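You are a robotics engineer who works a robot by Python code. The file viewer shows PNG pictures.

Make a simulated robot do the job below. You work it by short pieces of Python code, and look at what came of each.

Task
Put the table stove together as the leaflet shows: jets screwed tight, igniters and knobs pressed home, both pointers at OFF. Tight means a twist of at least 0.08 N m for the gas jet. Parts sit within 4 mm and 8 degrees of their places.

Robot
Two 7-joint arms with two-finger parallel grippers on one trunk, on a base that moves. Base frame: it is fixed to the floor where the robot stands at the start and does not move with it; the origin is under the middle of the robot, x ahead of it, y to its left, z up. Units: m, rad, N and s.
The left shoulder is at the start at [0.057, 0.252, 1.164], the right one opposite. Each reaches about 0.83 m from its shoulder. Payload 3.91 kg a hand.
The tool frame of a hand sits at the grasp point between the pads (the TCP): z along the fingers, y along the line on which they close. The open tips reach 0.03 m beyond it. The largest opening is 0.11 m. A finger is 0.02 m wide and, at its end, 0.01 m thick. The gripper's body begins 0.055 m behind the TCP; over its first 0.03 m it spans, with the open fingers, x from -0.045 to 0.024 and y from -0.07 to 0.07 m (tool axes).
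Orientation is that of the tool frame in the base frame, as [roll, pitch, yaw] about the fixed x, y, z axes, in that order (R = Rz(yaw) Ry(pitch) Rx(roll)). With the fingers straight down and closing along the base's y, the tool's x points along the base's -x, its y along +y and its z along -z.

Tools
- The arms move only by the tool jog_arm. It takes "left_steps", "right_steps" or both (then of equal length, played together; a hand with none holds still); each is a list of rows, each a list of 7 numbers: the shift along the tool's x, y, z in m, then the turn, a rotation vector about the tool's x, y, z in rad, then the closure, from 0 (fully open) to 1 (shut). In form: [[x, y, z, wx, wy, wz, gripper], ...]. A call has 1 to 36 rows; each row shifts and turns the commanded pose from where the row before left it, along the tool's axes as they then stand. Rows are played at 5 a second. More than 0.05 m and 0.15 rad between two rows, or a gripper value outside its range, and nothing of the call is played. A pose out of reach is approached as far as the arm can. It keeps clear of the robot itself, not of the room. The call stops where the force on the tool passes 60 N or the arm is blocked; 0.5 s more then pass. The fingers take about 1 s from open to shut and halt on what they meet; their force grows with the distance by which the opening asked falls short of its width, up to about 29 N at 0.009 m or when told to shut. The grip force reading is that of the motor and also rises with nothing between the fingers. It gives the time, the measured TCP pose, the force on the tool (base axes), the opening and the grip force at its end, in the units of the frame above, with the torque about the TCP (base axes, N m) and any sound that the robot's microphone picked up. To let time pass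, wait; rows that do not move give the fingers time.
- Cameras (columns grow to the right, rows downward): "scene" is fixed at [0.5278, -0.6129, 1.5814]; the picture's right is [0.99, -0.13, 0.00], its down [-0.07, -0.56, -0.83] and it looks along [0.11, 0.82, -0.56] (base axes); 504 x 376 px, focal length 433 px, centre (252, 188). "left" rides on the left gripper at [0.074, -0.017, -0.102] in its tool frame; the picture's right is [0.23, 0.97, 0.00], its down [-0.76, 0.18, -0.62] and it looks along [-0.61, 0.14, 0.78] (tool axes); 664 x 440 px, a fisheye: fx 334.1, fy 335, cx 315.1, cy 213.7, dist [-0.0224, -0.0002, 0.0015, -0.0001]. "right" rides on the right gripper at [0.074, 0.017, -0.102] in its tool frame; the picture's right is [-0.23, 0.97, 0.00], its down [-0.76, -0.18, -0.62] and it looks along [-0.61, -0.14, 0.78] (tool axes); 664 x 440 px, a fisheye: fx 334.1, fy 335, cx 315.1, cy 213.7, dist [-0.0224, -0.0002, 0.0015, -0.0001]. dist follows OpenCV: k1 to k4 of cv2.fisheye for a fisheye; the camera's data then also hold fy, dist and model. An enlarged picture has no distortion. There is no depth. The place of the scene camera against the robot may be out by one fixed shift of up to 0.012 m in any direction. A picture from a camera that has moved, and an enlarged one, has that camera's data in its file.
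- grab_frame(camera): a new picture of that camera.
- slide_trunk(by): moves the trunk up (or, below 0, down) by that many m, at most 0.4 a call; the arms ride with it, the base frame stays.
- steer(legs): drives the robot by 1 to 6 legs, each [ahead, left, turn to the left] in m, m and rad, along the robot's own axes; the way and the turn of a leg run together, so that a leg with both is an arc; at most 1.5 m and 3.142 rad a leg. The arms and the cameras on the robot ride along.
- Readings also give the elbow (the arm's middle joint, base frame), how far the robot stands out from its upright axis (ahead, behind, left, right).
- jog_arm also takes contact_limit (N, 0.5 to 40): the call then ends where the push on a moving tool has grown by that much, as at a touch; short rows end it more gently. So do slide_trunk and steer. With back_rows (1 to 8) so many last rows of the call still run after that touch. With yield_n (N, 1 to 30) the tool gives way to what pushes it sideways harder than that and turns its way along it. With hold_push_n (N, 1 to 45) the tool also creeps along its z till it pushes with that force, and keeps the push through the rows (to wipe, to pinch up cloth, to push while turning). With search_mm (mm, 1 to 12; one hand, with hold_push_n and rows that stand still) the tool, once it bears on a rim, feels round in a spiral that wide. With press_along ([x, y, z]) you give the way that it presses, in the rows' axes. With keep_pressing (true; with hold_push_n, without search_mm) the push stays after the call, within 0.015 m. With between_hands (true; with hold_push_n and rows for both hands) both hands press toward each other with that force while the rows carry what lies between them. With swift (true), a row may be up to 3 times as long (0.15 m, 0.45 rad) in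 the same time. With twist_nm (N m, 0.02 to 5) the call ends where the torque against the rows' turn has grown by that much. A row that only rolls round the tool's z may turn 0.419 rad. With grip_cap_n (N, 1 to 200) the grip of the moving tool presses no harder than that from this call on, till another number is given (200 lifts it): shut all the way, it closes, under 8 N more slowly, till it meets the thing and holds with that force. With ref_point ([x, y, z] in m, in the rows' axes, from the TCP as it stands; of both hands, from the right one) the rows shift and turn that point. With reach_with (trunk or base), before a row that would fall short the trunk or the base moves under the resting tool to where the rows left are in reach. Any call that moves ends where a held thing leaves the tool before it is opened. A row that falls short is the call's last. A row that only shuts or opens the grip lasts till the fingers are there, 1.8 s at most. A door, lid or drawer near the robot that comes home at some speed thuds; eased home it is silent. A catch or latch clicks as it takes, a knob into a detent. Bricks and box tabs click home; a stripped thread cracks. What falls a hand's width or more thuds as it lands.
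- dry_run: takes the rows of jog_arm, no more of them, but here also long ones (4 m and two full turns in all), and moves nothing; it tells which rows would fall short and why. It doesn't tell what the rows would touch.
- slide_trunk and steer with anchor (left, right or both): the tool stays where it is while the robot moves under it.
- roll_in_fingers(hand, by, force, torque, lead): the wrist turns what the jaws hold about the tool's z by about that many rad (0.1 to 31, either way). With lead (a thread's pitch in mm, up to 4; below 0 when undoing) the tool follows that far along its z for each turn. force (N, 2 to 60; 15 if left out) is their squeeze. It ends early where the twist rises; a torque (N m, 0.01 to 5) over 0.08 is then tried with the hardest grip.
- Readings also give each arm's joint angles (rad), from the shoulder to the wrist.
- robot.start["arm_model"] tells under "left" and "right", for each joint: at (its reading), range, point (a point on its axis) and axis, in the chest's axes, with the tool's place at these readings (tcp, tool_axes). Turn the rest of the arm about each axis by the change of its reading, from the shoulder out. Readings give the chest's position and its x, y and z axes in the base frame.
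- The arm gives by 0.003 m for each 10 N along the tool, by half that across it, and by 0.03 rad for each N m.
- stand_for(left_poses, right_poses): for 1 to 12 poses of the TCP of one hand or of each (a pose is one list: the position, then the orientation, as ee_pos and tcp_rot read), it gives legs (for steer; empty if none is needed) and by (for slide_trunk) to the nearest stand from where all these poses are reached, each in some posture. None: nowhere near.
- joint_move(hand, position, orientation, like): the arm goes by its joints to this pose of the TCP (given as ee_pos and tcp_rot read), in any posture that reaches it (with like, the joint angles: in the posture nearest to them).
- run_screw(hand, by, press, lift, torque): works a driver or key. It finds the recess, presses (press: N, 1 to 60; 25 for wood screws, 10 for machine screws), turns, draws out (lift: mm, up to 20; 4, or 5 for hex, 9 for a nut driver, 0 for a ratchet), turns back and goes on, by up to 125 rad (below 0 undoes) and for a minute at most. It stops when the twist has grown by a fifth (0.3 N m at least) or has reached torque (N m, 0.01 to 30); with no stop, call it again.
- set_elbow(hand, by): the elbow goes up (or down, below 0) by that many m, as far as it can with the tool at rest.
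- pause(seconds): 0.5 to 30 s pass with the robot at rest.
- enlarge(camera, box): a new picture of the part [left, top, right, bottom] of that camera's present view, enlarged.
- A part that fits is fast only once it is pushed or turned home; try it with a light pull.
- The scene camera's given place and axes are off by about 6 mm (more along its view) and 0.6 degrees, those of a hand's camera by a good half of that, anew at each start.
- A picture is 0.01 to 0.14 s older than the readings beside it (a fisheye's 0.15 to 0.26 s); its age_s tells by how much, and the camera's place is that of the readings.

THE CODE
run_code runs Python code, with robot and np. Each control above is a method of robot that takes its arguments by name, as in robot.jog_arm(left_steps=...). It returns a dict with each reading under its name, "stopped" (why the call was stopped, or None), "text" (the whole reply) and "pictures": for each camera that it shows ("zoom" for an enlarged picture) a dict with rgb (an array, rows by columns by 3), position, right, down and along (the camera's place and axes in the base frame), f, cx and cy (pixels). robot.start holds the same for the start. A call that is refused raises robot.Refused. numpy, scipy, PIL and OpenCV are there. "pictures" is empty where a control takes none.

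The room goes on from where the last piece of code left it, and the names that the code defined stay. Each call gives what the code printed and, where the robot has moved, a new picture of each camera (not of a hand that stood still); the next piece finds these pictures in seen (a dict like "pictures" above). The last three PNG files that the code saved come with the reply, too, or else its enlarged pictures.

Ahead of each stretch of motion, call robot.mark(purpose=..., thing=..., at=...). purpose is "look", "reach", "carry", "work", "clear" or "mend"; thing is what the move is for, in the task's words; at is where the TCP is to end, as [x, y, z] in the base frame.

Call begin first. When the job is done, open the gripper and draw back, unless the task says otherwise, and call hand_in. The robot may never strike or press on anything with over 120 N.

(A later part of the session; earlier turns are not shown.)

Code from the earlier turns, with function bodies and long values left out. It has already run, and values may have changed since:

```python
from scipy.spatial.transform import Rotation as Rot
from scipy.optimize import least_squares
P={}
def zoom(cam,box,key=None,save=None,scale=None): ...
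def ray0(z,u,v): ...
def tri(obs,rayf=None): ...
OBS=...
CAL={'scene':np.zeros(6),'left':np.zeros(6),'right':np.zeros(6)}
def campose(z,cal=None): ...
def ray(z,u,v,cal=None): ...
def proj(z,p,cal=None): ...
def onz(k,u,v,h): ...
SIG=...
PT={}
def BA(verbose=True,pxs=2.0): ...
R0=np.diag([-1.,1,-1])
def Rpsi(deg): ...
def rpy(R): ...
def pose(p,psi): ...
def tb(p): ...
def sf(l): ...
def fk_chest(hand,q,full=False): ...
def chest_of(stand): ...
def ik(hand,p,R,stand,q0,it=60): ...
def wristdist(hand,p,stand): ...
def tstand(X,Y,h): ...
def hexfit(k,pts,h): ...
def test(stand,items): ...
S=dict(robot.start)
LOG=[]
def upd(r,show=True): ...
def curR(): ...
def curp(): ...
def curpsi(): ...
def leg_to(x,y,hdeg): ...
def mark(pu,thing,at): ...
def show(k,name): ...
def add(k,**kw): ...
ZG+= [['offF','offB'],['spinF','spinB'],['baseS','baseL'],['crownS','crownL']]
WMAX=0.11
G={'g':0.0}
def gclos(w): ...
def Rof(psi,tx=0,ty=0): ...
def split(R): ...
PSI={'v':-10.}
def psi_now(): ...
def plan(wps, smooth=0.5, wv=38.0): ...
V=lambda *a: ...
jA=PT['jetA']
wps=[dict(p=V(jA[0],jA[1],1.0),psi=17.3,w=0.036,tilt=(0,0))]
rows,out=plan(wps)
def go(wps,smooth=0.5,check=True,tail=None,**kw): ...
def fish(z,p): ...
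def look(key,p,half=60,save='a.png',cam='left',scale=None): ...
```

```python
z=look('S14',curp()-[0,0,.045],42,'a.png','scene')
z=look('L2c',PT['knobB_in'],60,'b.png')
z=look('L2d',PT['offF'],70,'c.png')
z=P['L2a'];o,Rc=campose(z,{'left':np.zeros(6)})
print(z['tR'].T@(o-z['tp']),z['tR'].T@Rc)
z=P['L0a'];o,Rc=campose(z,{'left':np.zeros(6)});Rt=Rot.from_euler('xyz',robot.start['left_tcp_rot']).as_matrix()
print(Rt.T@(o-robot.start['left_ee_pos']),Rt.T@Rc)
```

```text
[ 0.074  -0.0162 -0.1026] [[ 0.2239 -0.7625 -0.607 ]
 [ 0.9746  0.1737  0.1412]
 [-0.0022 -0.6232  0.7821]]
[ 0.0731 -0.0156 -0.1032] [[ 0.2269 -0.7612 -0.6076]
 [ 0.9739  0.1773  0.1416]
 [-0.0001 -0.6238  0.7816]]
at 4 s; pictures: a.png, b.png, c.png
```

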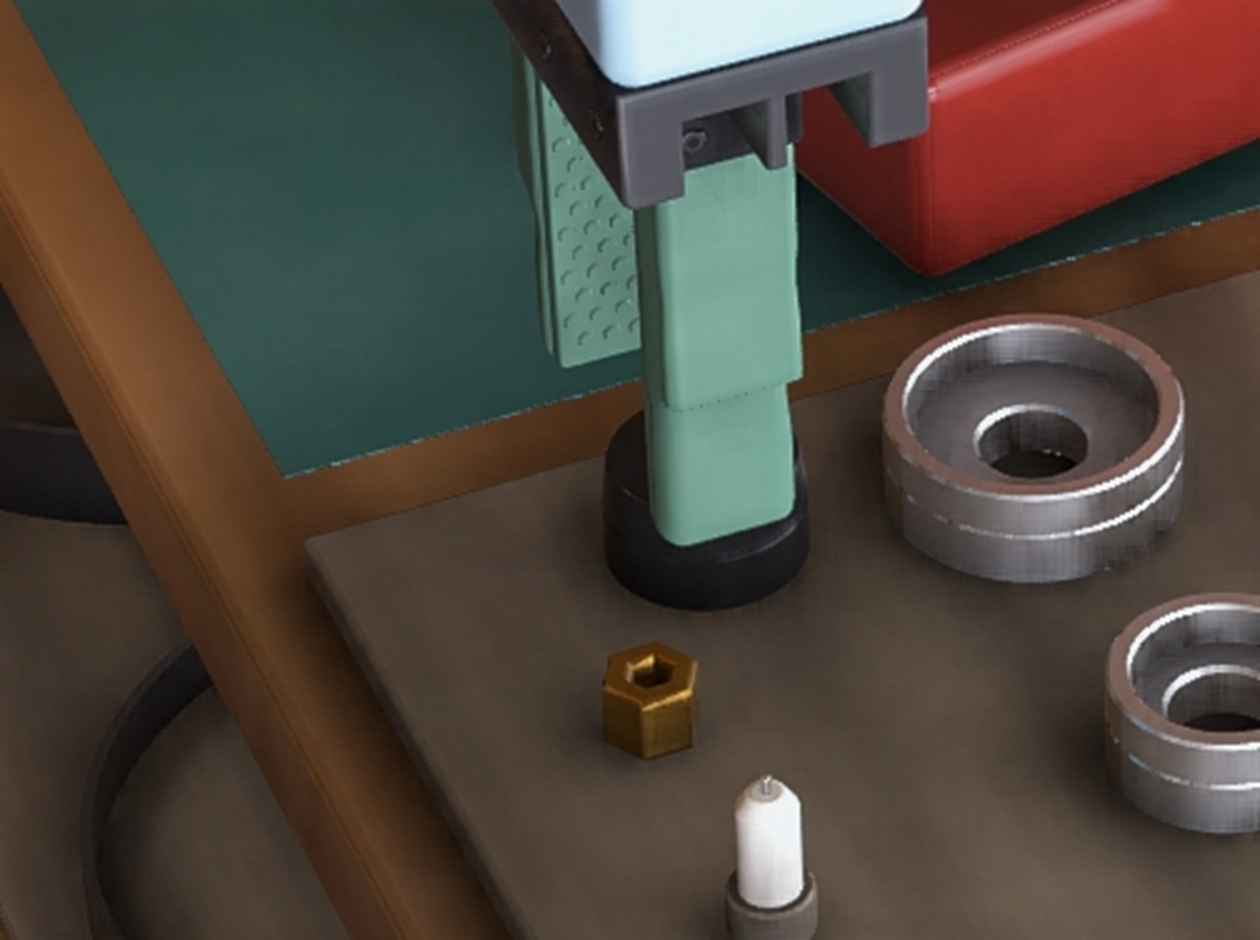

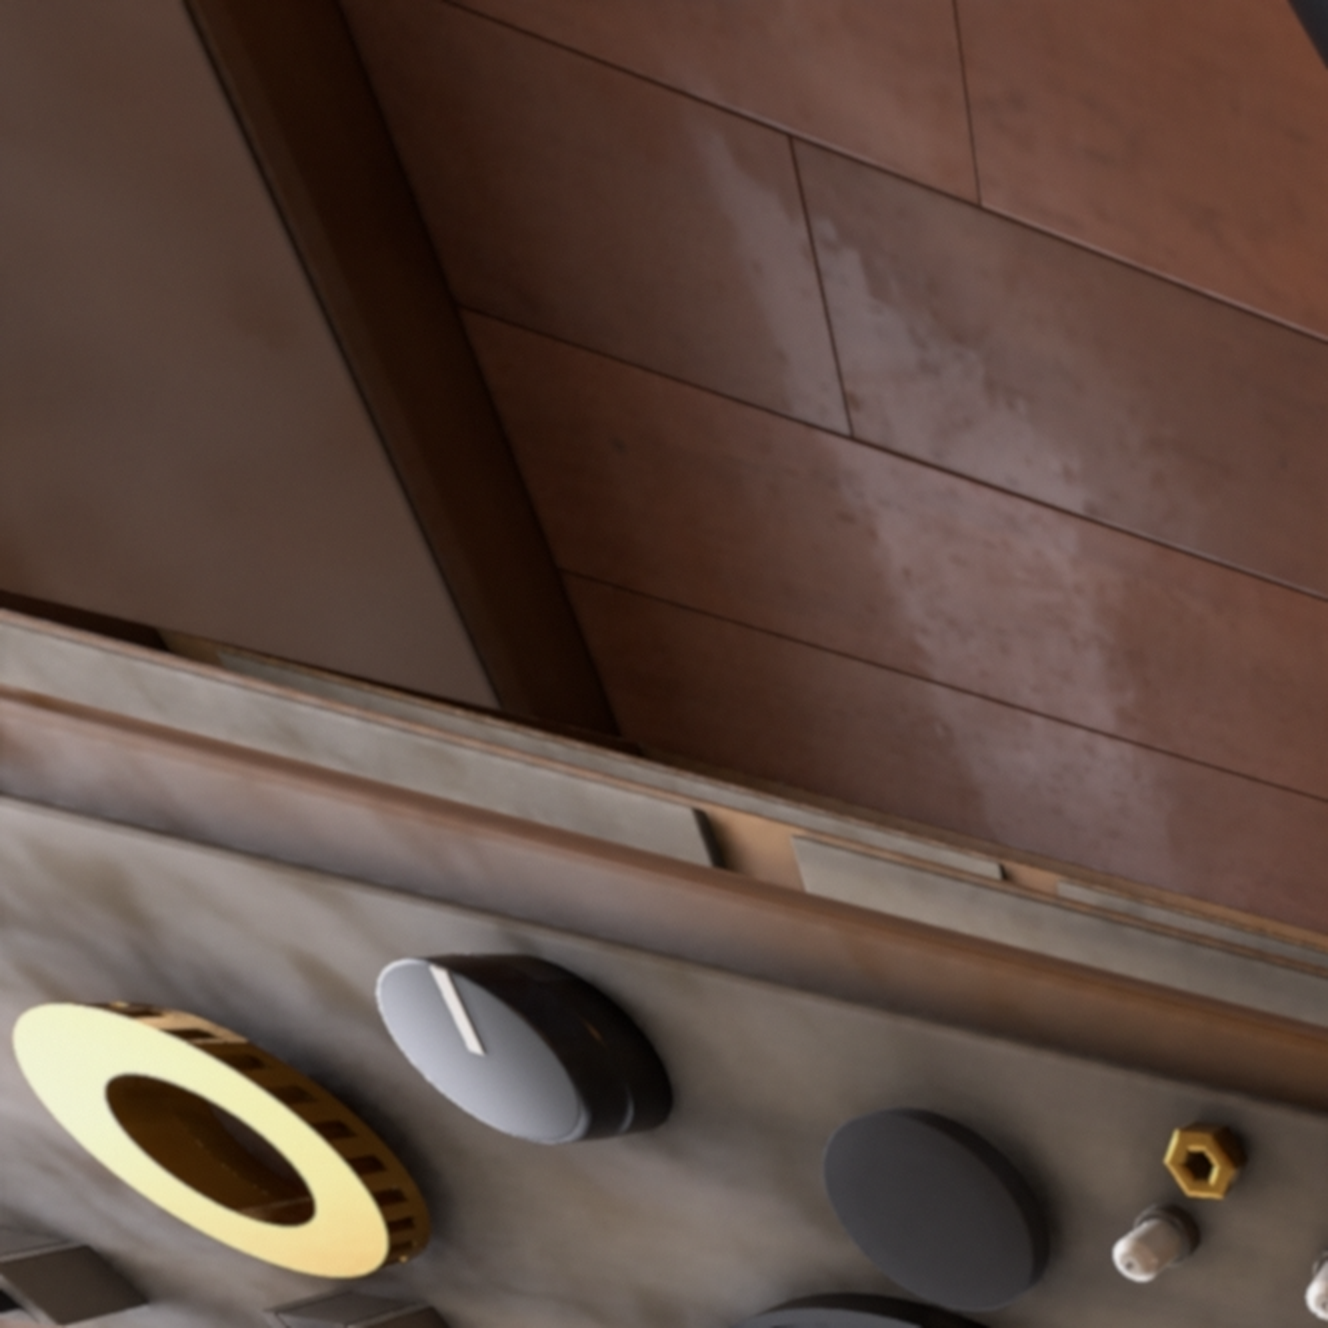

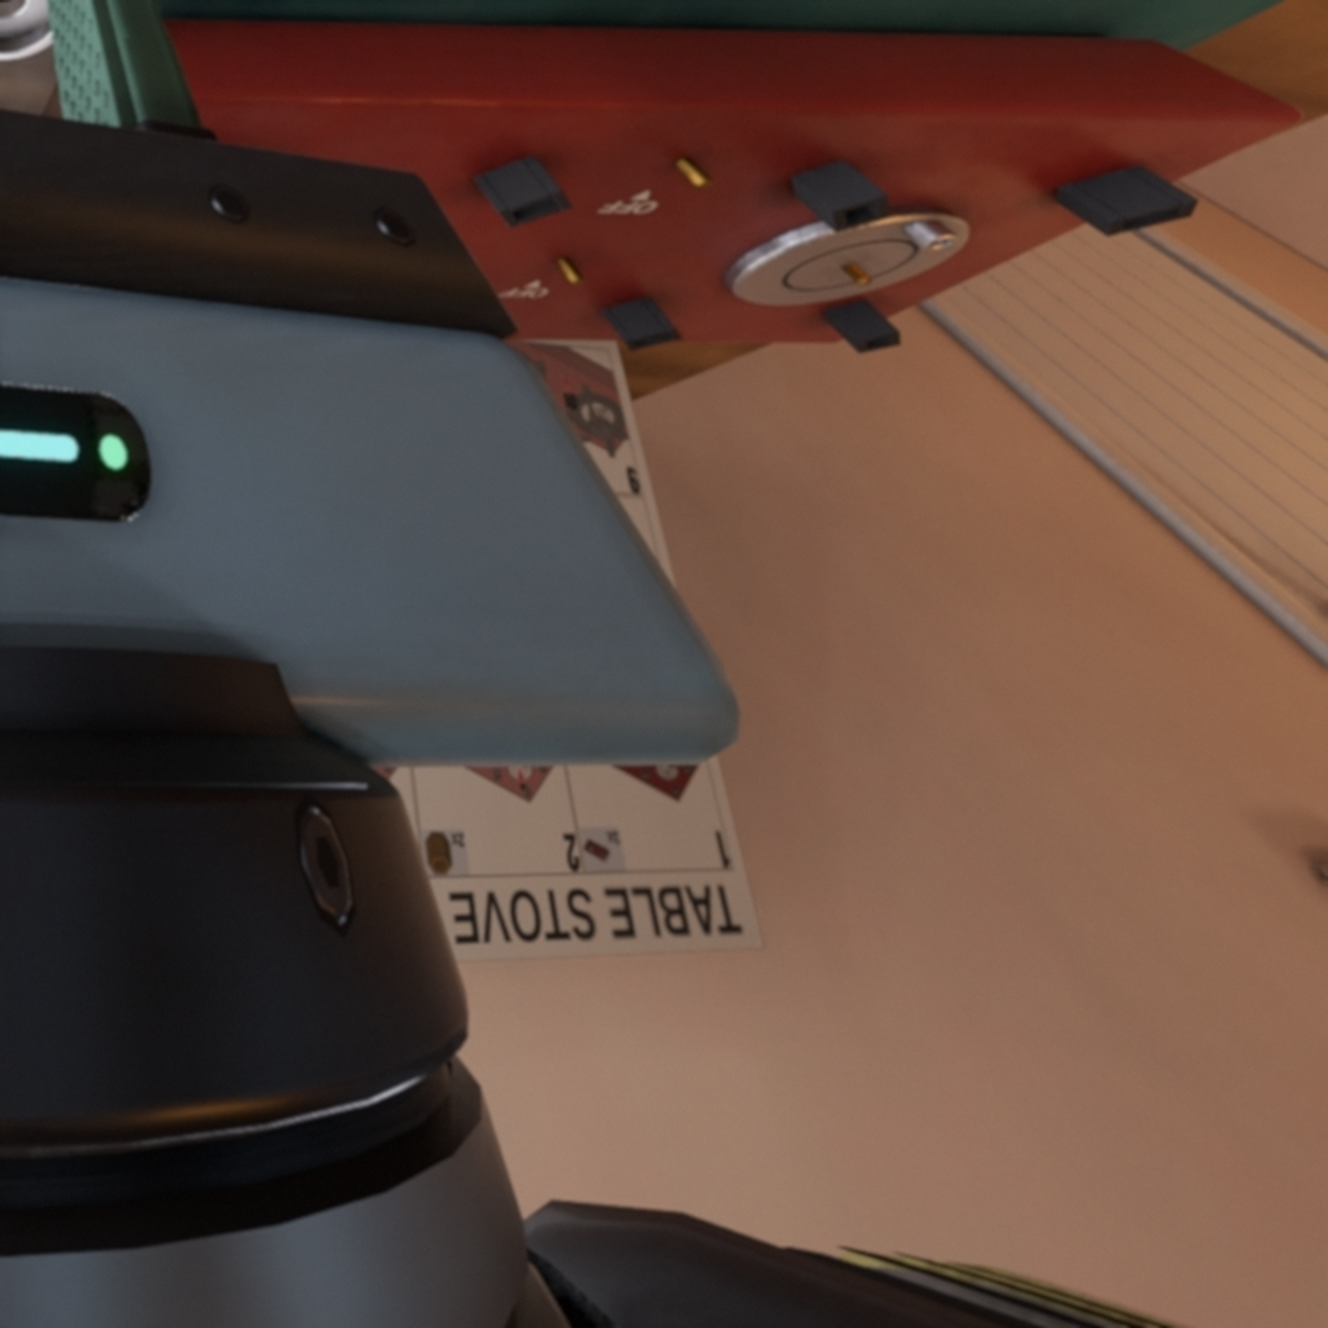

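```python
add('L2a',jetA=(696,676),ignA=(208,646))
add('L2b',jetB=(845,742),ignB=(666,996),ignA=(1140,1094))
add('L2c',knobB_in=(477,1052),knobB_out=(438,967),crownL=(210,1149),jetB=(1197,1165))
add('L2d',spinF=(704,183),spinB=(576,279),studL=(864,280),sockL=(941,243),offF=(650,190))
RM=np.array([[0.2277,-0.762,-0.6064],[0.9737,0.178,0.1418],[0,-0.6228,0.7824]]);U,_,Vt=np.linalg.svd(RM);RM=U@Vt
TM=V(0.0739,-0.0167,-0.1027)
def toolof(z):
    o,Rc=campose(z,{'left':np.zeros(6)});Rt=Rc@RM.T;return o-Rt@TM,Rt
P['L0c']['w']=P['L1b']['w']=P['L1a']['w']=0.1097
FOBS=[('L0c',1,1,501,677),('L0c',-1,1,454,762),('L1b',1,-1,383,887),('L1b',-1,-1,382,1068),('L2a',1,1,935,898),('L2a',-1,1,868,1078),('L2a',1,-1,450,796)]
SFOBS=[('S14','L2a',1,1,563,368)]
FP=V(0.009,0.0,0,0,0)  # half width, pad inset, frame offset xyz
def BA(verbose=True,pxs=1.5,viewsig=None,fsig=1e-5):
    global FP
    names=[k for k in OBS if len(OBS[k])>=2]
    keys=sorted(set(o[0] for k in names for o in OBS[k])|set(o[0] for o in FOBS)|set(o[0] for o in SFOBS))
    vid={k:(P[k]['cam'],)+tuple(np.round(P[k]['position'],4)) for k in keys}
    views=sorted(set(v for v in vid.values() if v[0]!='scene')) if viewsig else []
    n0=26+6*len(views)
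    x0=np.r_[CAL['scene'],CAL['left'],CAL['right'],FP,0,0,0,np.zeros(6*len(views)),np.concatenate([tri(OBS[k],ray)[0] for k in names])]
    I=[(i,keys.index(pk),u,v) for i,k in enumerate(names) for pk,u,v in OBS[k]]
    pi=np.array([a[0] for a in I]);ki=np.array([a[1] for a in I]);uv=np.array([a[2:] for a in I],float)
    Z={c:np.zeros(6) for c in CAL}
    O0=np.array([campose(P[k],Z)[0] for k in keys]);RR0=np.array([campose(P[k],Z)[1] for k in keys])
    ci=np.array([['scene','left','right'].index(P[k]['cam']) for k in keys])
    F0=np.array([P[k]['f']*P[k]['disp'] for k in keys]);C0=np.array([[P[k]['cx']*P[k]['disp'],P[k]['cy']*P[k]['disp']] for k in keys])
    vi=np.array([views.index(vid[k]) if vid[k] in views else -1 for k in keys])
    zg=[[names.index(k) for k in g if k in names] for g in ZG]
    TL={k:toolof(P[k]) for k in set([o[0] for o in FOBS]+[o[1] for o in SFOBS])}
    def f(x,det=False):
        c=x[:18].reshape(3,6)[ci];fp=x[18:23];F=F0*(1+x[23:26][ci]);pts=x[n0:].reshape(-1,3)
        O1=O0+np.einsum('kij,kj->ki',RR0,c[:,:3]);R1=RR0@Rot.from_rotvec(c[:,3:]).as_matrix()
        O,R=O1,R1
        if views:
            d=np.vstack([x[26:n0].reshape(-1,6),np.zeros(6)])[vi];O=O1+d[:,:3];R=Rot.from_rotvec(d[:,3:]).as_matrix()@R1
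        q=np.einsum('nj,nji->ni',pts[pi]-O[ki],R[ki]);e=q[:,:2]/q[:,2:]*F[ki,None]+C0[ki]-uv
        mm=q[:,2:]/F[ki,None];r=[(e/np.hypot(pxs,0.00012/mm)).ravel()];fe=[]
        for pk,tk,sx,sy,u,v in [(o[0],)+o for o in FOBS]+SFOBS:
            j=keys.index(pk);tp,tR=TL[tk];p=tp+tR@(V(sx*fp[0],sy*(P[tk]['w']/2+fp[1]),0.03)+fp[2:]);qq=(p-O1[j])@R1[j]
            ee=(qq[:2]/qq[2]*F[j]+C0[j]-[u,v])*qq[2]/F[j];fe.append(ee);r.append(ee/(0.0002 if pk==tk else 0.0004))
        for g in zg: r.append((pts[g,2]-pts[g,2].mean())/0.00015)
        r.append(x[:18]/np.r_[SIG['scene'],SIG['left'],SIG['right']]);r.append((fp-[.009,0,0,0,0])/[.002,.001,.0005,.0005,.0007]);r.append(x[23:26]/fsig)
        if views: r.append((x[26:n0].reshape(-1,6)/np.repeat(viewsig,3)).ravel())
        if det: return e*mm*1000,np.array(fe)*1000
        return np.concatenate(r)
    s=least_squares(f,x0,loss='soft_l1',f_scale=2,x_scale=0.001);x=s.x
    for i,c in enumerate(['scene','left','right']): CAL[c]=x[6*i:6*i+6].copy()
    FP=x[18:23].copy()
    for i,k in enumerate(names): PT[k]=x[n0+3*i:n0+3*i+3].copy()
    sd=np.sqrt(np.diag(np.linalg.inv(s.jac.T@s.jac)))
    for i,c in enumerate(['scene','left','right']): print(c,np.round(CAL[c]*1000,2),'sd',np.round(sd[6*i:6*i+6]*1000,1))
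    e,fe=f(x,True);print('FP',np.round(FP*1000,2),'fscale',x[23:26],'cost',round(s.cost,1),len(s.fun))
    if verbose is True: print('finger res',np.round(fe,2).tolist())
    for i,v in enumerate(views): print(v[0],np.array(v[1:]),np.round(x[26+6*i:32+6*i]*1000,2))
    if verbose:
        for i,k in enumerate(names):
            if verbose is True or k in verbose: print(k,PT[k],np.round(sd[n0+3*i:n0+3+3*i]*1000,1),[(keys[ki[j]],np.round(e[j],1).tolist()) for j in np.where(pi==i)[0]])
BA(False,viewsig=(0.0005,0.002))
BA(False,fsig=0.01)
BA(True)
```

```text
scene [-2.35  3.3  -8.16 -4.24 -2.16 -9.01] sd [2.  1.5 2.7 1.2 1.9 1.6]
left [ -0.26  -2.39 -10.94   5.07   3.83  -4.31] sd [0.6 0.7 1.1 2.1 1.8 1.5]
right [-3.95  2.82 -9.22  3.16  2.66 -4.56] sd [1.3 1.6 1.7 2.9 2.3 2.3]
FP [10.35  4.48 -0.68  0.19  0.48] fscale [ 0. -0. -0.] cost 138.6 376
left [0.3876 0.3069 1.2765] [-0.08  0.1  -0.51 -0.2  -0.01  0.94]
left [0.4775 0.1295 1.1006] [ 0.87  0.56 -1.4  -0.7  -1.96  0.29]
left [0.5778 0.2477 1.2746] [ 0.24 -1.09  1.27  0.7   0.19 -1.6 ]
right [ 0.223  -0.0084  1.364 ] [ 0.23  0.01 -0.13 -0.08  0.03  0.47]
right [ 0.3611 -0.0346  1.3623] [-0.29 -0.08  0.31  0.19  0.44  0.31]
scene [  3.1    5.87 -20.4   -2.05  -7.63  -9.49] sd [1.6 1.6 4.5 1.3 1.5 1.2]
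left [-0.64 -0.88 -8.51 11.47  4.9  -7.01] sd [0.5 0.8 0.9 1.  1.  0.9]
right [-3.67  6.73 -7.55  8.41  1.82 -9.89] sd [1.1 1.8 2.2 2.9 1.9 1.6]
FP [10.26  4.15 -1.57  0.19  0.64] fscale [ 0.0168 -0.0032 -0.0065] cost 169.9 346
scene [ 0.98  3.13 -3.73 -4.9  -4.52 -8.7 ] sd [1.5 1.4 1.4 1.2 1.3 1.2]
left [-1.14 -0.29 -8.46 10.6   3.91 -6.06] sd [0.4 0.8 0.9 0.8 0.7 0.8]
right [-2.51  5.14 -9.17  4.7   1.03 -8.28] sd [1.  1.6 1.  2.4 1.6 1.4]
FP [10.25  4.15 -2.63 -0.21  0.66] fscale [ 0. -0. -0.] cost 180.4 346
finger res [[0.26, 0.2], [0.45, 0.2], [-0.11, -0.48], [-0.19, 0.14], [-0.35, -0.04], [-0.22, -0.61], [1.32, 0.01], [1.46, 0.01]]
jetA [0.5386 0.1657 0.923 ] [0.6 0.4 1. ] [('S1', [0.0, -0.1]), ('L0a', [0.4, -0.2]), ('L1c', [0.3, -0.6]), ('R1a', [0.2, -0.6]), ('L2a', [-0.4, 0.1])]
jetB [0.5448 0.0796 0.923 ] [0.6 0.4 1. ] [('S2', [-0.2, 0.1]), ('L0a', [0.6, -0.2]), ('R0a', [-0.3, 0.0]), ('L1c', [-1.0, -0.7]), ('R1a', [0.1, -0.3]), ('L2b', [-0.2, 0.3]), ('L2c', [0.3, 0.0])]
ignA [0.5546 0.1183 0.9401] [0.6 0.4 1. ] [('S1', [0.2, -0.3]), ('L0a', [0.0, 0.4]), ('R0a', [-0.7, 1.0]), ('R1a', [-0.1, 0.5]), ('L2a', [0.1, -0.2]), ('L2b', [0.1, -0.1])]
ignB [0.5686 0.0754 0.9402] [0.6 0.4 1. ] [('S2', [0.1, 0.0]), ('L0a', [-0.2, 0.3]), ('R0a', [-0.2, 1.2]), ('R1a', [0.5, 0.6]), ('L2b', [0.2, -0.3])]
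knobA_in [0.5505 0.2112 0.9317] [0.6 0.5 1. ] [('S1', [0.1, -0.7]), ('L0a', [-0.2, -0.4]), ('L1c', [-0.6, 0.1]), ('R1a', [-0.1, -0.1])]
knobB_in [ 0.5963 -0.052   0.9318] [0.6 0.4 1. ] [('S5', [0.2, 0.0]), ('L0b', [0.2, -0.0]), ('R0a', [0.1, -0.0]), ('L1c', [-1.6, -0.4]), ('R1a', [0.0, -0.4]), ('L2c', [0.1, -0.1])]
studS [0.6358 0.4108 0.9668] [0.6 0.7 1.1] [('S3', [-0.1, 0.3]), ('L0c', [-1.0, 0.3]), ('L1a', [0.4, 0.3])]
studL [0.5138 0.6298 0.9668] [0.7 0.9 1.1] [('S4', [-0.1, 0.3]), ('L0c', [0.2, 0.6]), ('L1d', [-0.0, 0.1]), ('L2d', [0.3, 0.8])]
sockS [0.6058 0.3939 0.9668] [0.6 0.6 1.1] [('S3', [0.2, -0.2]), ('L0c', [-0.6, -0.3]), ('L1a', [0.1, -0.2])]
sockL [0.4834 0.613  0.9669] [0.7 0.9 1.1] [('S4', [0.2, 0.1]), ('L0c', [-0.2, -0.4]), ('L1d', [0.4, -0.2]), ('L2d', [-1.0, -0.1])]
spinF [0.514  0.4873 0.9627] [0.7 0.7 1.1] [('S4', [-0.5, -0.3]), ('L0c', [0.6, -0.2]), ('L1a', [-0.3, 0.2]), ('L2d', [0.0, -0.2])]
offF [0.5314 0.4972 0.9526] [0.7 0.7 1.1] [('S4', [-0.0, -0.4]), ('L0c', [-0.3, -1.0]), ('L1a', [0.1, 0.0]), ('L2d', [-1.1, -0.6])]
knobB_out [ 0.5821 -0.0548  0.9319] [0.6 0.4 1. ] [('S5', [0.2, 0.2]), ('L0b', [0.6, -0.6]), ('R0a', [0.1, 0.3]), ('L1c', [-2.2, -1.8]), ('R1a', [-0.3, -0.3]), ('L2c', [0.1, 0.3])]
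knobA_out [0.5547 0.2249 0.9317] [0.6 0.5 1. ] [('S1', [0.2, -0.8]), ('L0a', [0.0, -0.5]), ('L1c', [-1.1, -0.2]), ('R1a', [-0.3, -0.2])]
crownL [ 0.6562 -0.1144  0.9268] [0.6 0.5 1.1] [('S12', [0.1, 0.2]), ('L0b', [-0.1, -0.5]), ('R0a', [0.4, -0.3]), ('L1c', [-2.1, -0.4]), ('R1a', [-0.1, -0.4]), ('L2c', [0.4, 0.4])]
baseS [0.6278 0.1495 0.9276] [0.6 0.4 1.1] [('S1', [-0.1, -0.0]), ('R0a', [-0.2, -0.9]), ('L1b', [-0.3, 0.3]), ('R1a', [1.3, 0.2])]
stoveFR [0.5931 0.2815 0.9497] [0.6 0.7 1.1] [('S3', [0.1, -0.2]), ('L0c', [-0.2, -1.4])]
stoveFL [0.3793 0.6633 0.9497] [0.8 1.1 1.1] [('S13', [-1.2, -1.0]), ('L0c', [-0.2, 0.2])]
stoveBL [0.5573 0.7657 0.9497] [0.9 1.3 1.1] [('S4', [0.2, 0.2]), ('L0c', [0.5, -0.4])]
matFL [0.332  0.6954 0.9033] [0.8 1.2 1.3] [('S13', [-0.5, 0.3]), ('L0c', [0.0, 0.2])]
matBL [0.6442 0.7978 0.9033] [0.9 1.3 1.3] [('S4', [0.0, 0.5]), ('L0c', [0.3, -0.9]), ('L1d', [0.6, 1.6])]
hS_fr [0.6141 0.3311 0.9684] [0.6 0.5 1.1] [('S3', [0.1, -0.1]), ('L0c', [0.1, 0.2]), ('L1a', [-0.1, -0.2])]
hS_fl [0.5558 0.4344 0.9684] [0.6 0.6 1.1] [('S3', [-0.0, 0.0]), ('L0c', [-1.8, -0.3]), ('L1a', [0.3, 0.1])]
hS_br [0.7163 0.3893 0.9684] [0.7 0.6 1.1] [('S3', [-0.3, 0.1]), ('L0c', [1.3, -0.3]), ('L1a', [-0.3, 1.0])]
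hS_bl [0.6584 0.493  0.9684] [0.7 0.6 1.1] [('S3', [-0.3, 0.2]), ('L0c', [-0.3, 0.3]), ('L1a', [0.1, 0.4])]
hL_fr [0.4913 0.5508 0.9684] [0.7 0.7 1.1] [('S4', [-0.4, -0.4]), ('L0c', [-0.1, -0.6]), ('L1d', [-0.2, 0.5])]
hL_br [0.5949 0.6076 0.9684] [0.7 0.8 1.1] [('S4', [0.2, 0.4]), ('L0c', [-0.5, -0.3]), ('L1d', [1.0, 0.0])]
hL_bl [0.5365 0.7127 0.9684] [0.8 1.  1.1] [('S4', [-0.0, 0.6]), ('L0c', [-0.7, -0.0]), ('L1d', [1.0, 0.7])]
sup0t [ 0.6899 -0.0574  0.9654] [0.7 0.5 1.1] [('S6', [-0.2, 0.3]), ('L0b', [0.4, 1.2])]
sup1t [ 0.7479 -0.0375  0.9654] [0.7 0.5 1.1] [('S6', [-0.1, 0.2]), ('L0b', [0.1, 1.2])]
sup4t [ 0.7139 -0.1307  0.9654] [0.7 0.5 1.1] [('S7', [-0.2, 0.3]), ('L0b', [0.3, 1.2])]
sup5t [ 0.7721 -0.111   0.9653] [0.7 0.6 1.1] [('S10', [-0.1, -0.2]), ('L0b', [-0.4, 0.6])]
sup6t [ 0.83   -0.0915  0.9653] [0.8 0.6 1.1] [('S10', [-0.1, -0.1]), ('L0b', [-0.2, 0.5])]
offB [0.6008 0.5359 0.9526] [0.7 0.8 1.2] [('L1a', [-0.1, -0.2]), ('S4', [0.2, -0.1])]
spinB [0.5838 0.5263 0.9627] [0.7 0.8 1.1] [('L1a', [0.0, -0.1]), ('S4', [0.2, 0.2]), ('L2d', [0.7, 0.6])]
matBR [0.7913 0.3507 0.9033] [0.7 0.7 1.2] [('L1a', [-0.3, 0.2]), ('S8', [-0.0, -0.3]), ('R1a', [-0.3, -0.4])]
trayBL [0.8035 0.3271 0.9106] [0.7 0.7 1.2] [('S8', [0.2, -0.1]), ('L1b', [-0.2, -0.5]), ('R1a', [0.3, -0.3])]
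baseL [0.6043 0.2195 0.9276] [0.6 0.5 1.1] [('L1b', [-0.0, 0.4]), ('S1', [-0.4, 0.2]), ('R1a', [0.4, 0.0])]
crownS [0.8316 0.1288 0.9265] [0.7 0.9 1.1] [('L1b', [-1.5, -0.1]), ('S9', [0.0, -0.9])]
at 4 s; pictures: none, as the robot has not moved
```

```python
FO_all=FOBS;SF_all=SFOBS
FOBS=[];SFOBS=[]
BA(False,viewsig=(0.0005,0.002))
BA(False,fsig=0.01)
BA(['jetA','jetB','ignA','studS','studL','trayBL'])
def toolray(k,u,v,tk=None):
    o,d=ray(P[k],u,v);tp,tR=toolof(P[tk or k]);return tR.T@(o-tp),tR.T@d
for k,sx,sy,u,v in FO_all:
    o,d=toolray(k,u,v);print(k,sx,sy,P[k]['w'],[np.round((o+d*(h-o[2])/d[2])*1000,1) for h in (0.02,0.025,0.03)])
o,d=toolray('S14',563,368,'L2a');print([np.round((o+d*(h-o[2])/d[2])*1000,1) for h in (0.02,0.025,0.03)])
p,e=tri([('S14',563,368),('L2a',935,898)],ray);tp,tR=toolof(P['L2a']);print(tR.T@(p-tp),e,tp,curp())
```

```text
scene [-0.75  7.9   1.34 -4.19  1.15 -6.03] sd [2.4 2.3 2.8 1.2 2.3 1.9]
left [-2.24 -2.03 -1.24  4.87  1.42 -0.56] sd [1.5 1.8 1.9 2.2 2.  2.3]
right [-0.03  1.9  -0.02  3.65  0.61 -1.15] sd [1.6 1.9 2.  3.  2.3 2.6]
FP [ 9. -0. -0.  0.  0.] fscale [ 0. -0.  0.] cost 98.5 360
left [0.3876 0.3069 1.2765] [ 0.04  0.31 -0.54  0.23 -0.35  1.24]
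left [0.4775 0.1295 1.1006] [ 0.11 -0.12 -0.34 -0.97 -1.06  0.37]
left [0.5778 0.2477 1.2746] [-0.21 -0.22  1.23  1.29  1.69 -1.44]
right [ 0.223  -0.0084  1.364 ] [ 0.42 -0.04 -0.17 -0.3  -0.8   0.03]
right [ 0.3611 -0.0346  1.3623] [-0.35  0.08  0.21  0.62  1.3   0.17]
scene [  4.69  12.08 -12.42  -2.82  -8.16  -8.9 ] sd [1.6 2.4 4.4 1.4 1.9 1.3]
left [-0.94 -5.27 -0.79 12.32  5.65 -7.06] sd [0.9 1.6 1.9 1.6 1.3 1.2]
right [ -2.49   1.68  -2.4    7.8    1.56 -10.13] sd [1.1 1.9 2.3 2.7 2.  1.8]
FP [9. 0. 0. 0. 0.] fscale [ 0.0145 -0.0026 -0.0009] cost 125.1 330
scene [ 2.58  9.55  1.33 -4.9  -5.06 -8.35] sd [1.5 2.2 1.8 1.2 1.3 1.2]
left [-1.87 -4.36 -1.46 10.85  4.85 -5.81] sd [0.6 1.5 1.8 1.  0.7 0.9]
right [-1.59  1.32 -2.31  5.29  0.34 -8.48] sd [1.  1.7 1.8 2.3 1.6 1.4]
FP [ 9.  0.  0. -0.  0.] fscale [ 0. -0.  0.] cost 132.7 330
jetA [0.5397 0.1658 0.9152] [0.6 0.6 2.3] [('S1', [0.1, -0.1]), ('L0a', [0.4, -0.2]), ('L1c', [0.7, -0.6]), ('R1a', [0.2, -0.7]), ('L2a', [-0.4, 0.0])]
jetB [0.5459 0.0798 0.9152] [0.6 0.6 2.3] [('S2', [-0.2, 0.1]), ('L0a', [0.6, -0.1]), ('R0a', [-0.3, 0.2]), ('L1c', [-0.6, -0.7]), ('R1a', [0.2, -0.4]), ('L2b', [-0.2, 0.3]), ('L2c', [0.3, -0.0])]
ignA [0.5558 0.1184 0.9323] [0.6 0.6 2.3] [('S1', [0.2, -0.4]), ('L0a', [0.1, 0.5]), ('R0a', [-0.8, 1.1]), ('R1a', [-0.1, 0.5]), ('L2a', [0.1, -0.3]), ('L2b', [0.1, -0.2])]
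studS [0.6368 0.4104 0.9591] [0.7 0.8 2.4] [('S3', [-0.1, 0.3]), ('L0c', [-1.3, 0.3]), ('L1a', [0.5, 0.2])]
studL [0.5147 0.6294 0.9591] [0.8 1.1 2.4] [('S4', [-0.1, 0.3]), ('L0c', [0.1, 0.5]), ('L1d', [-0.0, 0.1]), ('L2d', [0.3, 0.7])]
trayBL [0.8043 0.3268 0.9029] [0.7 0.8 2.4] [('S8', [0.2, -0.1]), ('L1b', [-0.2, -0.5]), ('R1a', [0.4, -0.3])]
L0c 1 1 0.1097 [array([16. , 47.8, 20. ]), array([13.5, 50.6, 25. ]), array([11. , 53.3, 30. ])]
L0c -1 1 0.1097 [array([-1.7, 47.6, 20. ]), array([-5. , 50.4, 25. ]), array([-8.3, 53.2, 30. ])]
L1b 1 -1 0.1097 [array([ 15.5, -54.1,  20. ]), array([ 12.9, -55.5,  25. ]), array([ 10.3, -56.9,  30. ])]
L1b -1 -1 0.1097 [array([ -1.7, -54. ,  20. ]), array([ -4.9, -55.4,  25. ]), array([ -8.2, -56.8,  30. ])]
L2a 1 1 0.0357 [array([15.9, 16.3, 20. ]), array([13.4, 17.8, 25. ]), array([10.8, 19.3, 30. ])]
L2a -1 1 0.0357 [array([-2.4, 16.4, 20. ]), array([-5.7, 17.9, 25. ]), array([-9. , 19.4, 30. ])]
L2a 1 -1 0.0357 [array([ 15.7, -23.2,  20. ]), array([ 13.1, -23.4,  25. ]), array([ 10.5, -23.5,  30. ])]
[array([15. , -0.9, 20. ]), array([13.1,  5.3, 25. ]), array([11.2, 11.5, 30. ])]
[0.0076 0.0214 0.0376] [np.float64(0.6), np.float64(0.6)] [0.5434 0.1677 0.9982] [0.5436 0.1673 0.9983]
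at 4 s; pictures: none, as the robot has not moved
```

```python
r=upd(robot.pause(seconds=0.5))
z=look('L3a',PT['jetA']*0.6+0.4*(curp()-[0,0,.03]),110,'a.png')
print({k:v for k,v in z.items() if k!='rgb'});print({k:v for k,v in P['L2a'].items() if k!='rgb'})
```

```text
t 4.7 stop None p [0.5436, 0.1672, 0.9984] psi 17.51 tilt [0.23 0.04] F [-0.4, -0.1, 0.6] T [0.03, -0.02, 0.02] w 0.0357 gf 0.1 q [2.086, 0.988, -1.59, 2.314, 1.649, -1.583, 1.81]
{'position': array([0.4774, 0.1295, 1.1008]), 'right': array([-0.5062,  0.8623,  0.0008]), 'down': array([0.6726, 0.3943, 0.6262]), 'along': array([ 0.5397,  0.3176, -0.7797]), 'f': 856.1, 'cx': 328.8, 'cy': 559.8, 'age_s': 0.229, 'cam': 'left', 'disp': 2, 'tp': array([0.5436, 0.1672, 0.9984]), 'tR': array([[-0.9537, -0.3009,  0.004 ],
       [-0.3009,  0.9537,  0.0006],
       [-0.004 , -0.0006, -1.    ]]), 'w': 0.0357, 'base': [0.1444, 0.0157, -0.182]}
{'position': array([0.4775, 0.1295, 1.1006]), 'right': array([-0.5067,  0.8621,  0.0008]), 'down': array([0.6724, 0.3947, 0.6261]), 'along': array([ 0.5395,  0.3178, -0.7797]), 'f': 849.8, 'cx': 342.3, 'cy': 575.0, 'age_s': 0.254, 'cam': 'left', 'disp': 2, 'tp': array([0.5436, 0.1673, 0.9983]), 'tR': array([[-0.9537, -0.3009,  0.004 ],
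       [-0.3009,  0.9537,  0.0006],
       [-0.004 , -0.0006, -1.    ]]), 'w': 0.0357, 'base': [0.1444, 0.0157, -0.182]}
at 5 s; pictures: scene, a.png
```

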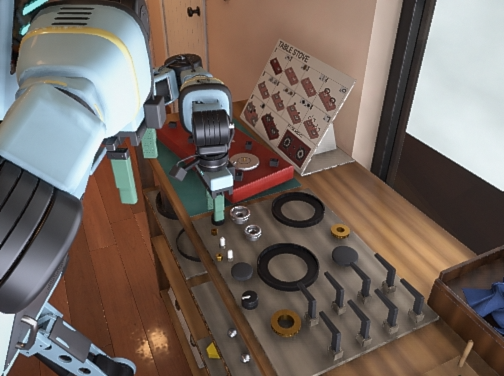

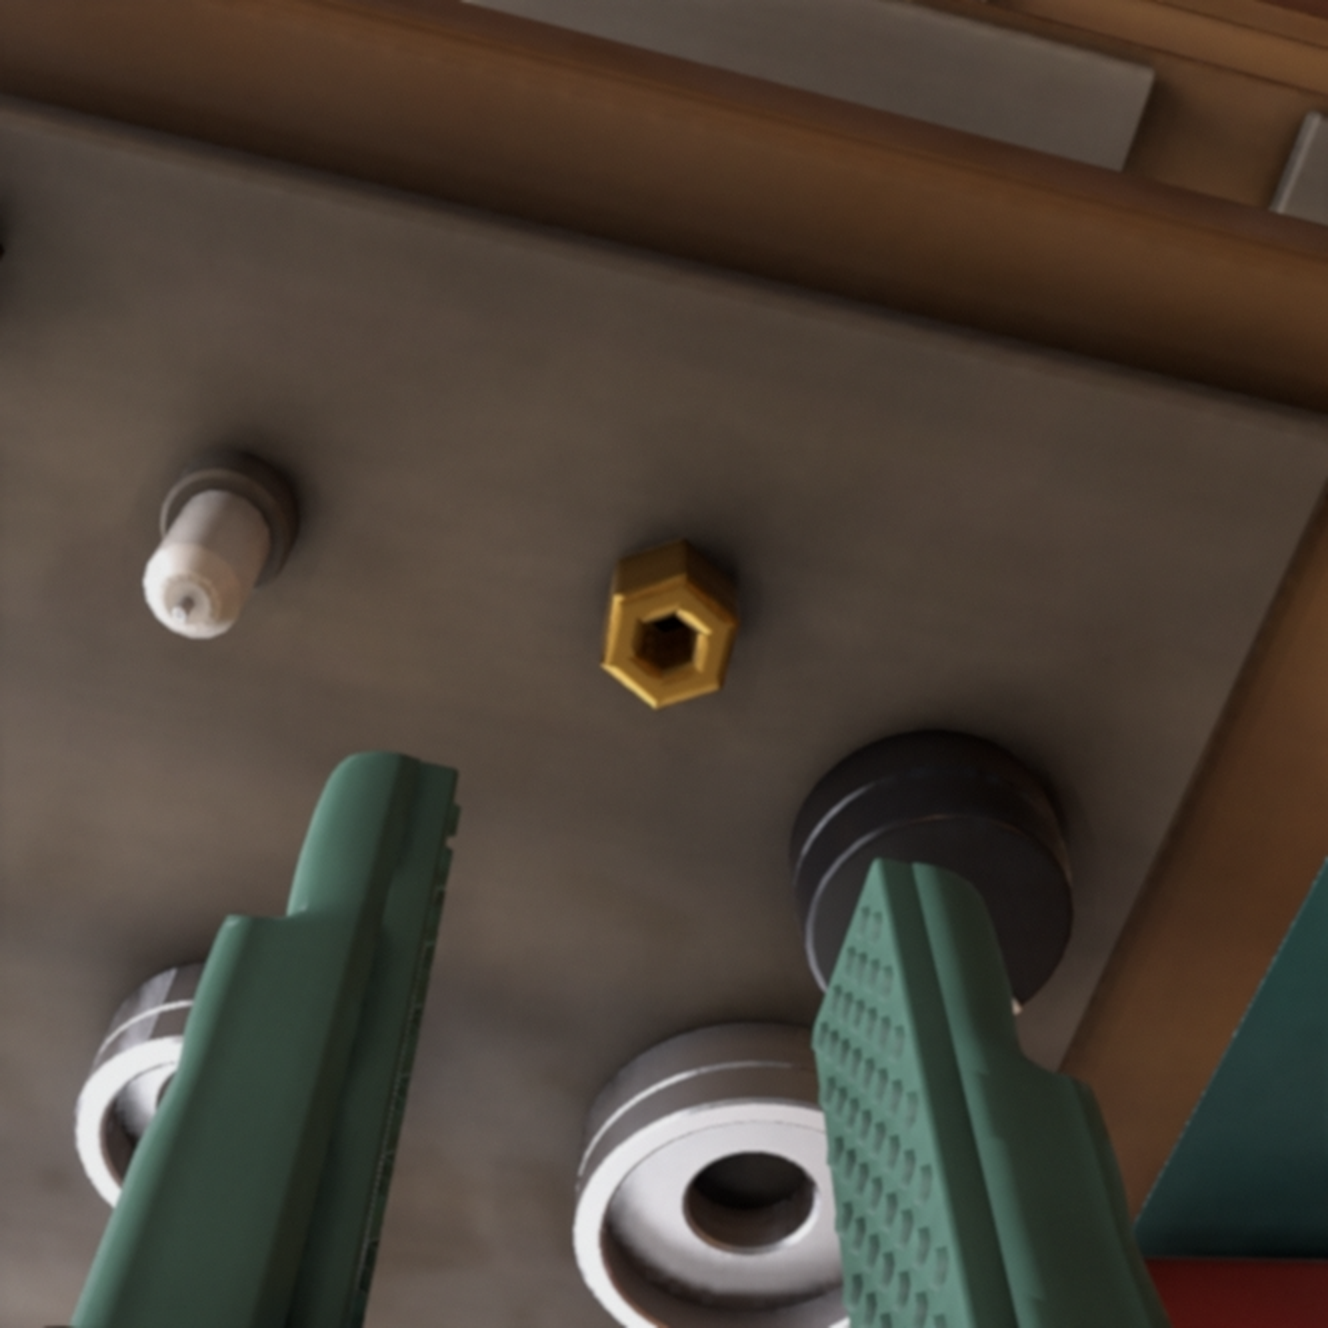

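```python
add('L3a',jetA=(670,643),ignA=(179,614))
FOBS=FO_all[:4]+[('L3a',1,1,879,858),('L3a',-1,1,813,1040),('L3a',1,-1,457,770)]
SFOBS=[]
z=look('S15',curp()-[0,0,.045],42,'a.png','scene')
VSIG={}
def setvs(k,s): VSIG[(P[k]['cam'],)+tuple(np.round(P[k]['position'],4))]=s
setvs('L1a',(0.002,0.003));setvs('R1a',(0.002,0.003))
import inspect
def BA(verbose=True,pxs=1.5,viewsig=(0.00025,0.001),fsig=0.002,showviews=False):
    global FP
    names=[k for k in OBS if len(OBS[k])>=2]
    keys=sorted(set(o[0] for k in names for o in OBS[k])|set(o[0] for o in FOBS)|set(o[0] for o in SFOBS))
    vid={k:(P[k]['cam'],)+tuple(np.round(P[k]['position'],4)) for k in keys}
    views=sorted(set(v for v in vid.values() if v[0]!='scene'))
    VS=np.array([np.repeat(VSIG.get(v,viewsig),3) for v in views])
    n0=26+6*len(views)
    x0=np.r_[CAL['scene'],CAL['left'],CAL['right'],FP,0,0,0,np.zeros(6*len(views)),np.concatenate([tri(OBS[k],ray)[0] for k in names])]
    I=[(i,keys.index(pk),u,v) for i,k in enumerate(names) for pk,u,v in OBS[k]]
    pi=np.array([a[0] for a in I]);ki=np.array([a[1] for a in I]);uv=np.array([a[2:] for a in I],float)
    Z={c:np.zeros(6) for c in CAL}
    O0=np.array([campose(P[k],Z)[0] for k in keys]);RR0=np.array([campose(P[k],Z)[1] for k in keys])
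    ci=np.array([['scene','left','right'].index(P[k]['cam']) for k in keys])
    F0=np.array([P[k]['f']*P[k]['disp'] for k in keys]);C0=np.array([[P[k]['cx']*P[k]['disp'],P[k]['cy']*P[k]['disp']] for k in keys])
    vi=np.array([views.index(vid[k]) if vid[k] in views else -1 for k in keys])
    zg=[[names.index(k) for k in g if k in names] for g in ZG]
    TL={k:toolof(P[k]) for k in set([o[0] for o in FOBS]+[o[1] for o in SFOBS])}
    def f(x,det=False):
        c=x[:18].reshape(3,6)[ci];fp=x[18:23];F=F0*(1+x[23:26][ci]);pts=x[n0:].reshape(-1,3)
        O1=O0+np.einsum('kij,kj->ki',RR0,c[:,:3]);R1=RR0@Rot.from_rotvec(c[:,3:]).as_matrix()
        d=np.vstack([x[26:n0].reshape(-1,6),np.zeros(6)])[vi];O=O1+d[:,:3];R=Rot.from_rotvec(d[:,3:]).as_matrix()@R1
        q=np.einsum('nj,nji->ni',pts[pi]-O[ki],R[ki]);e=q[:,:2]/q[:,2:]*F[ki,None]+C0[ki]-uv
        mm=q[:,2:]/F[ki,None];r=[(e/np.hypot(pxs,0.00012/mm)).ravel()];fe=[]
        for pk,tk,sx,sy,u,v in [(o[0],)+o for o in FOBS]+SFOBS:
            j=keys.index(pk);tp,tR=TL[tk];p=tp+tR@(V(sx*fp[0],sy*(P[tk]['w']/2+fp[1]),0.03)+fp[2:]);qq=(p-O1[j])@R1[j]
            ee=(qq[:2]/qq[2]*F[j]+C0[j]-[u,v])*qq[2]/F[j];fe.append(ee);r.append(ee/(0.0002 if pk==tk else 0.0004))
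        for g in zg: r.append((pts[g,2]-pts[g,2].mean())/0.00015)
        r.append(x[:18]/np.r_[SIG['scene'],SIG['left'],SIG['right']]);r.append((fp-[.009,0,0,0,0])/[.002,.001,.0004,.0004,.0005]);r.append(x[23:26]/fsig)
        r.append((x[26:n0].reshape(-1,6)/VS).ravel())
        if det: return e*mm*1000,np.array(fe)*1000
        return np.concatenate(r)
    s=least_squares(f,x0,loss='soft_l1',f_scale=2,x_scale=0.001);x=s.x
    for i,c in enumerate(['scene','left','right']): CAL[c]=x[6*i:6*i+6].copy()
    FP=x[18:23].copy()
    for i,k in enumerate(names): PT[k]=x[n0+3*i:n0+3*i+3].copy()
    sd=np.sqrt(np.diag(np.linalg.inv(s.jac.T@s.jac)))
    for i,c in enumerate(['scene','left','right']): print(c,np.round(CAL[c]*1000,2),'sd',np.round(sd[6*i:6*i+6]*1000,1))
    e,fe=f(x,True);print('FP',np.round(FP*1000,2),'fscale',x[23:26],'cost',round(s.cost,1),len(s.fun))
    if showviews:
        print('finger res',np.round(fe,2).tolist())
        for i,v in enumerate(views): print([k for k in keys if vid[k]==v][0],np.round(x[26+6*i:32+6*i]*1000,2))
    if verbose:
        for i,k in enumerate(names):
            if verbose is True or k in verbose: print(k,PT[k],np.round(sd[n0+3*i:n0+3+3*i]*1000,1),[(keys[ki[j]],np.round(e[j],1).tolist()) for j in np.where(pi==i)[0]])
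BA(['jetA','jetB','ignA','studS','studL','trayBL'],showviews=True)
```

```text
scene [-2.82  7.51  1.5  -4.09  0.11 -6.54] sd [1.9 1.5 2.8 1.3 1.8 1.5]
left [ 0.04 -3.83 -1.7   5.35  1.68 -2.52] sd [0.5 0.5 0.8 1.9 1.5 1.4]
right [ 0.55  0.45 -0.59  3.78  0.87 -2.21] sd [1.4 1.6 1.6 2.8 2.4 2.3]
FP [ 9.75  0.7  -0.03 -0.1  -0.04] fscale [ 0.0003 -0.0021  0.0002] cost 101.5 384
finger res [[-0.17, -0.07], [0.01, -0.02], [-0.12, -0.12], [-0.08, 0.52], [-0.0, 0.12], [0.21, -0.35], [0.21, 0.02]]
L0a [-0.11  0.06 -0.1   0.71  0.58  0.46]
L3a [ 0.06 -0.09 -0.03 -0.2  -0.18 -0.3 ]
L2a [ 0.06  0.04  0.1  -0.18 -0.64 -0.23]
L1a [-0.87 -1.09  1.8   2.26  1.9  -2.02]
R0a [ 0.03  0.01 -0.01  0.02  0.04  0.09]
R1a [-2.38  0.31  1.41  0.02  0.96 -0.03]
jetA [0.5396 0.1677 0.9176] [0.6 0.5 0.9] [('S1', [-0.1, 0.1]), ('L0a', [0.1, -0.4]), ('L1c', [0.8, -0.4]), ('R1a', [0.1, -0.8]), ('L2a', [-0.1, 0.1]), ('L3a', [-0.2, 0.1])]
jetB [0.5455 0.0818 0.9176] [0.6 0.5 0.9] [('S2', [-0.2, 0.1]), ('L0a', [0.2, -0.3]), ('R0a', [0.0, -0.4]), ('L1c', [-0.2, -0.2]), ('R1a', [0.1, -0.2]), ('L2b', [-0.3, 0.3]), ('L2c', [0.2, 0.0])]
ignA [0.5555 0.1202 0.9346] [0.6 0.5 0.9] [('S1', [0.2, -0.2]), ('L0a', [-0.3, 0.3]), ('R0a', [-0.3, 0.6]), ('R1a', [-0.3, 0.6]), ('L2a', [0.1, -0.1]), ('L2b', [0.1, -0.0]), ('L3a', [0.1, -0.1])]
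studS [0.638  0.4119 0.9616] [0.8 0.8 1. ] [('S3', [-0.1, 0.4]), ('L0c', [-1.1, 0.4]), ('L1a', [0.5, 0.1])]
studL [0.5171 0.6317 0.9616] [1.  1.3 1. ] [('S4', [-0.2, 0.2]), ('L0c', [0.5, 1.0]), ('L1d', [-0.3, -0.1]), ('L2d', [0.3, 0.9])]
trayBL [0.805  0.3271 0.906 ] [1.  0.9 1.1] [('S8', [0.2, -0.1]), ('L1b', [-0.1, -1.0]), ('R1a', [0.2, 0.2])]
at 5 s; pictures: a.png
```

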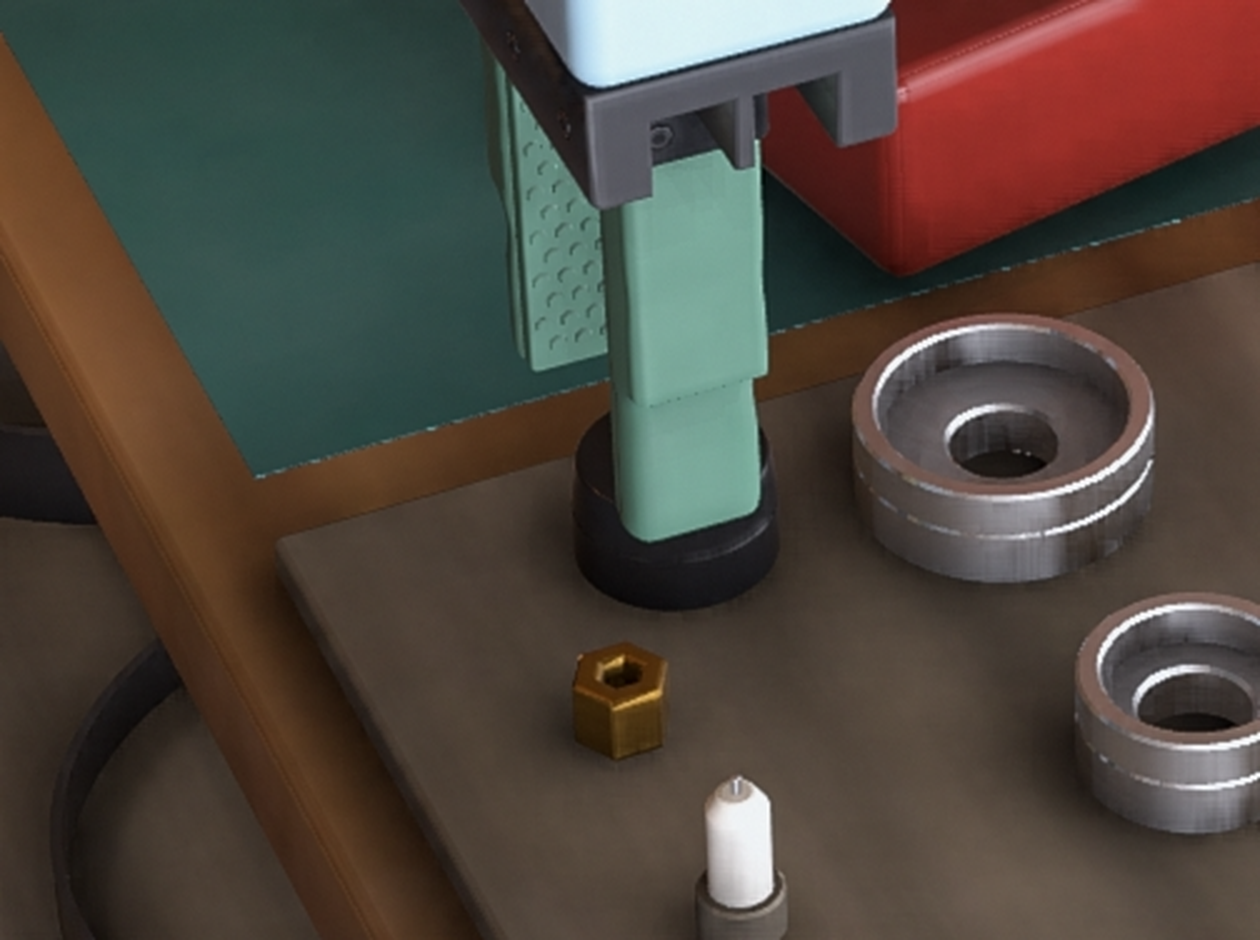

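```python
def upd(r,show=True):
    S.update({k:v for k,v in r.items() if k!='pictures'}); LOG.append({k:v for k,v in r.items() if k!='pictures'})
    z=r['pictures'].get('left') or robot.grab_frame(camera='left')['pictures']['left']
    z['cam']='left';S['tp'],S['tR']=toolof(z);S['pic']=z
    if show:
        a,tx,ty=split(curR())
        print('t',r.get('time_s'),'stop',r.get('stopped'),'p',curp(),'rd',np.round((V(*S['left_ee_pos'])-curp())*1000,1),'psi %.2f'%a,'tilt',np.round(np.degrees([tx,ty]),2),'F',S['left_ft_force'],'T',S['left_ft_torque'],'w',S['left_gripper_width'],'gf',S['left_grasp_force'],'q',S['left_joint angles'])
        known=('time_s','left_','right_','trunk travel','robot x','stands out','chest','left joints allow')
        ex=[l for l in r['text'].split('\n') if not l.startswith(known)]
        if ex: print('   ',' | '.join(ex))
    return r
S['tp'],S['tR']=toolof(P['L3a'])
def curp(): return S['tp'].copy()
def curR(): return S['tR'].copy()
def hold(n=1,g=None): return [[0,0,0,0,0,0,G['g'] if g is None else g]]*n
jA=PT['jetA']
print(hexfit('L3a',[(685,577),(738,616),(720,688),(656,709),(603,665),(614,596)],jA[2]))
ZT=0.9056
mark('reach','gas jet',[jA[0],jA[1],ZT+0.0325])
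go([dict(p=V(jA[0],jA[1],ZT+0.06),tilt=(0,0),psi=17.3,w=0.028,v=0.1),dict(p=V(jA[0],jA[1],ZT+0.0325),v=0.06)],tail=hold(1,gclos(0.028)))
z=look('L4a',jA,70,'a.png')
z=look('S16',jA,42,'b.png','scene')
```

```text
(array([0.5394, 0.1678, 0.9176]), np.float64(0.007945950155657504), np.float64(19.57770853054193))
t 6.6 stop None p [0.5405 0.1697 0.9401] rd [-0.4  0.3 -0.4] psi 17.31 tilt [-0.22 -0.13] F [-0.3, -0.4, -1.4] T [-0.02, 0.02, -0.02] w 0.0278 gf 0.0 q [1.955, 0.997, -1.658, 2.325, 1.477, -1.494, 1.817]
at 7 s; pictures: scene, left, a.png, b.png
```

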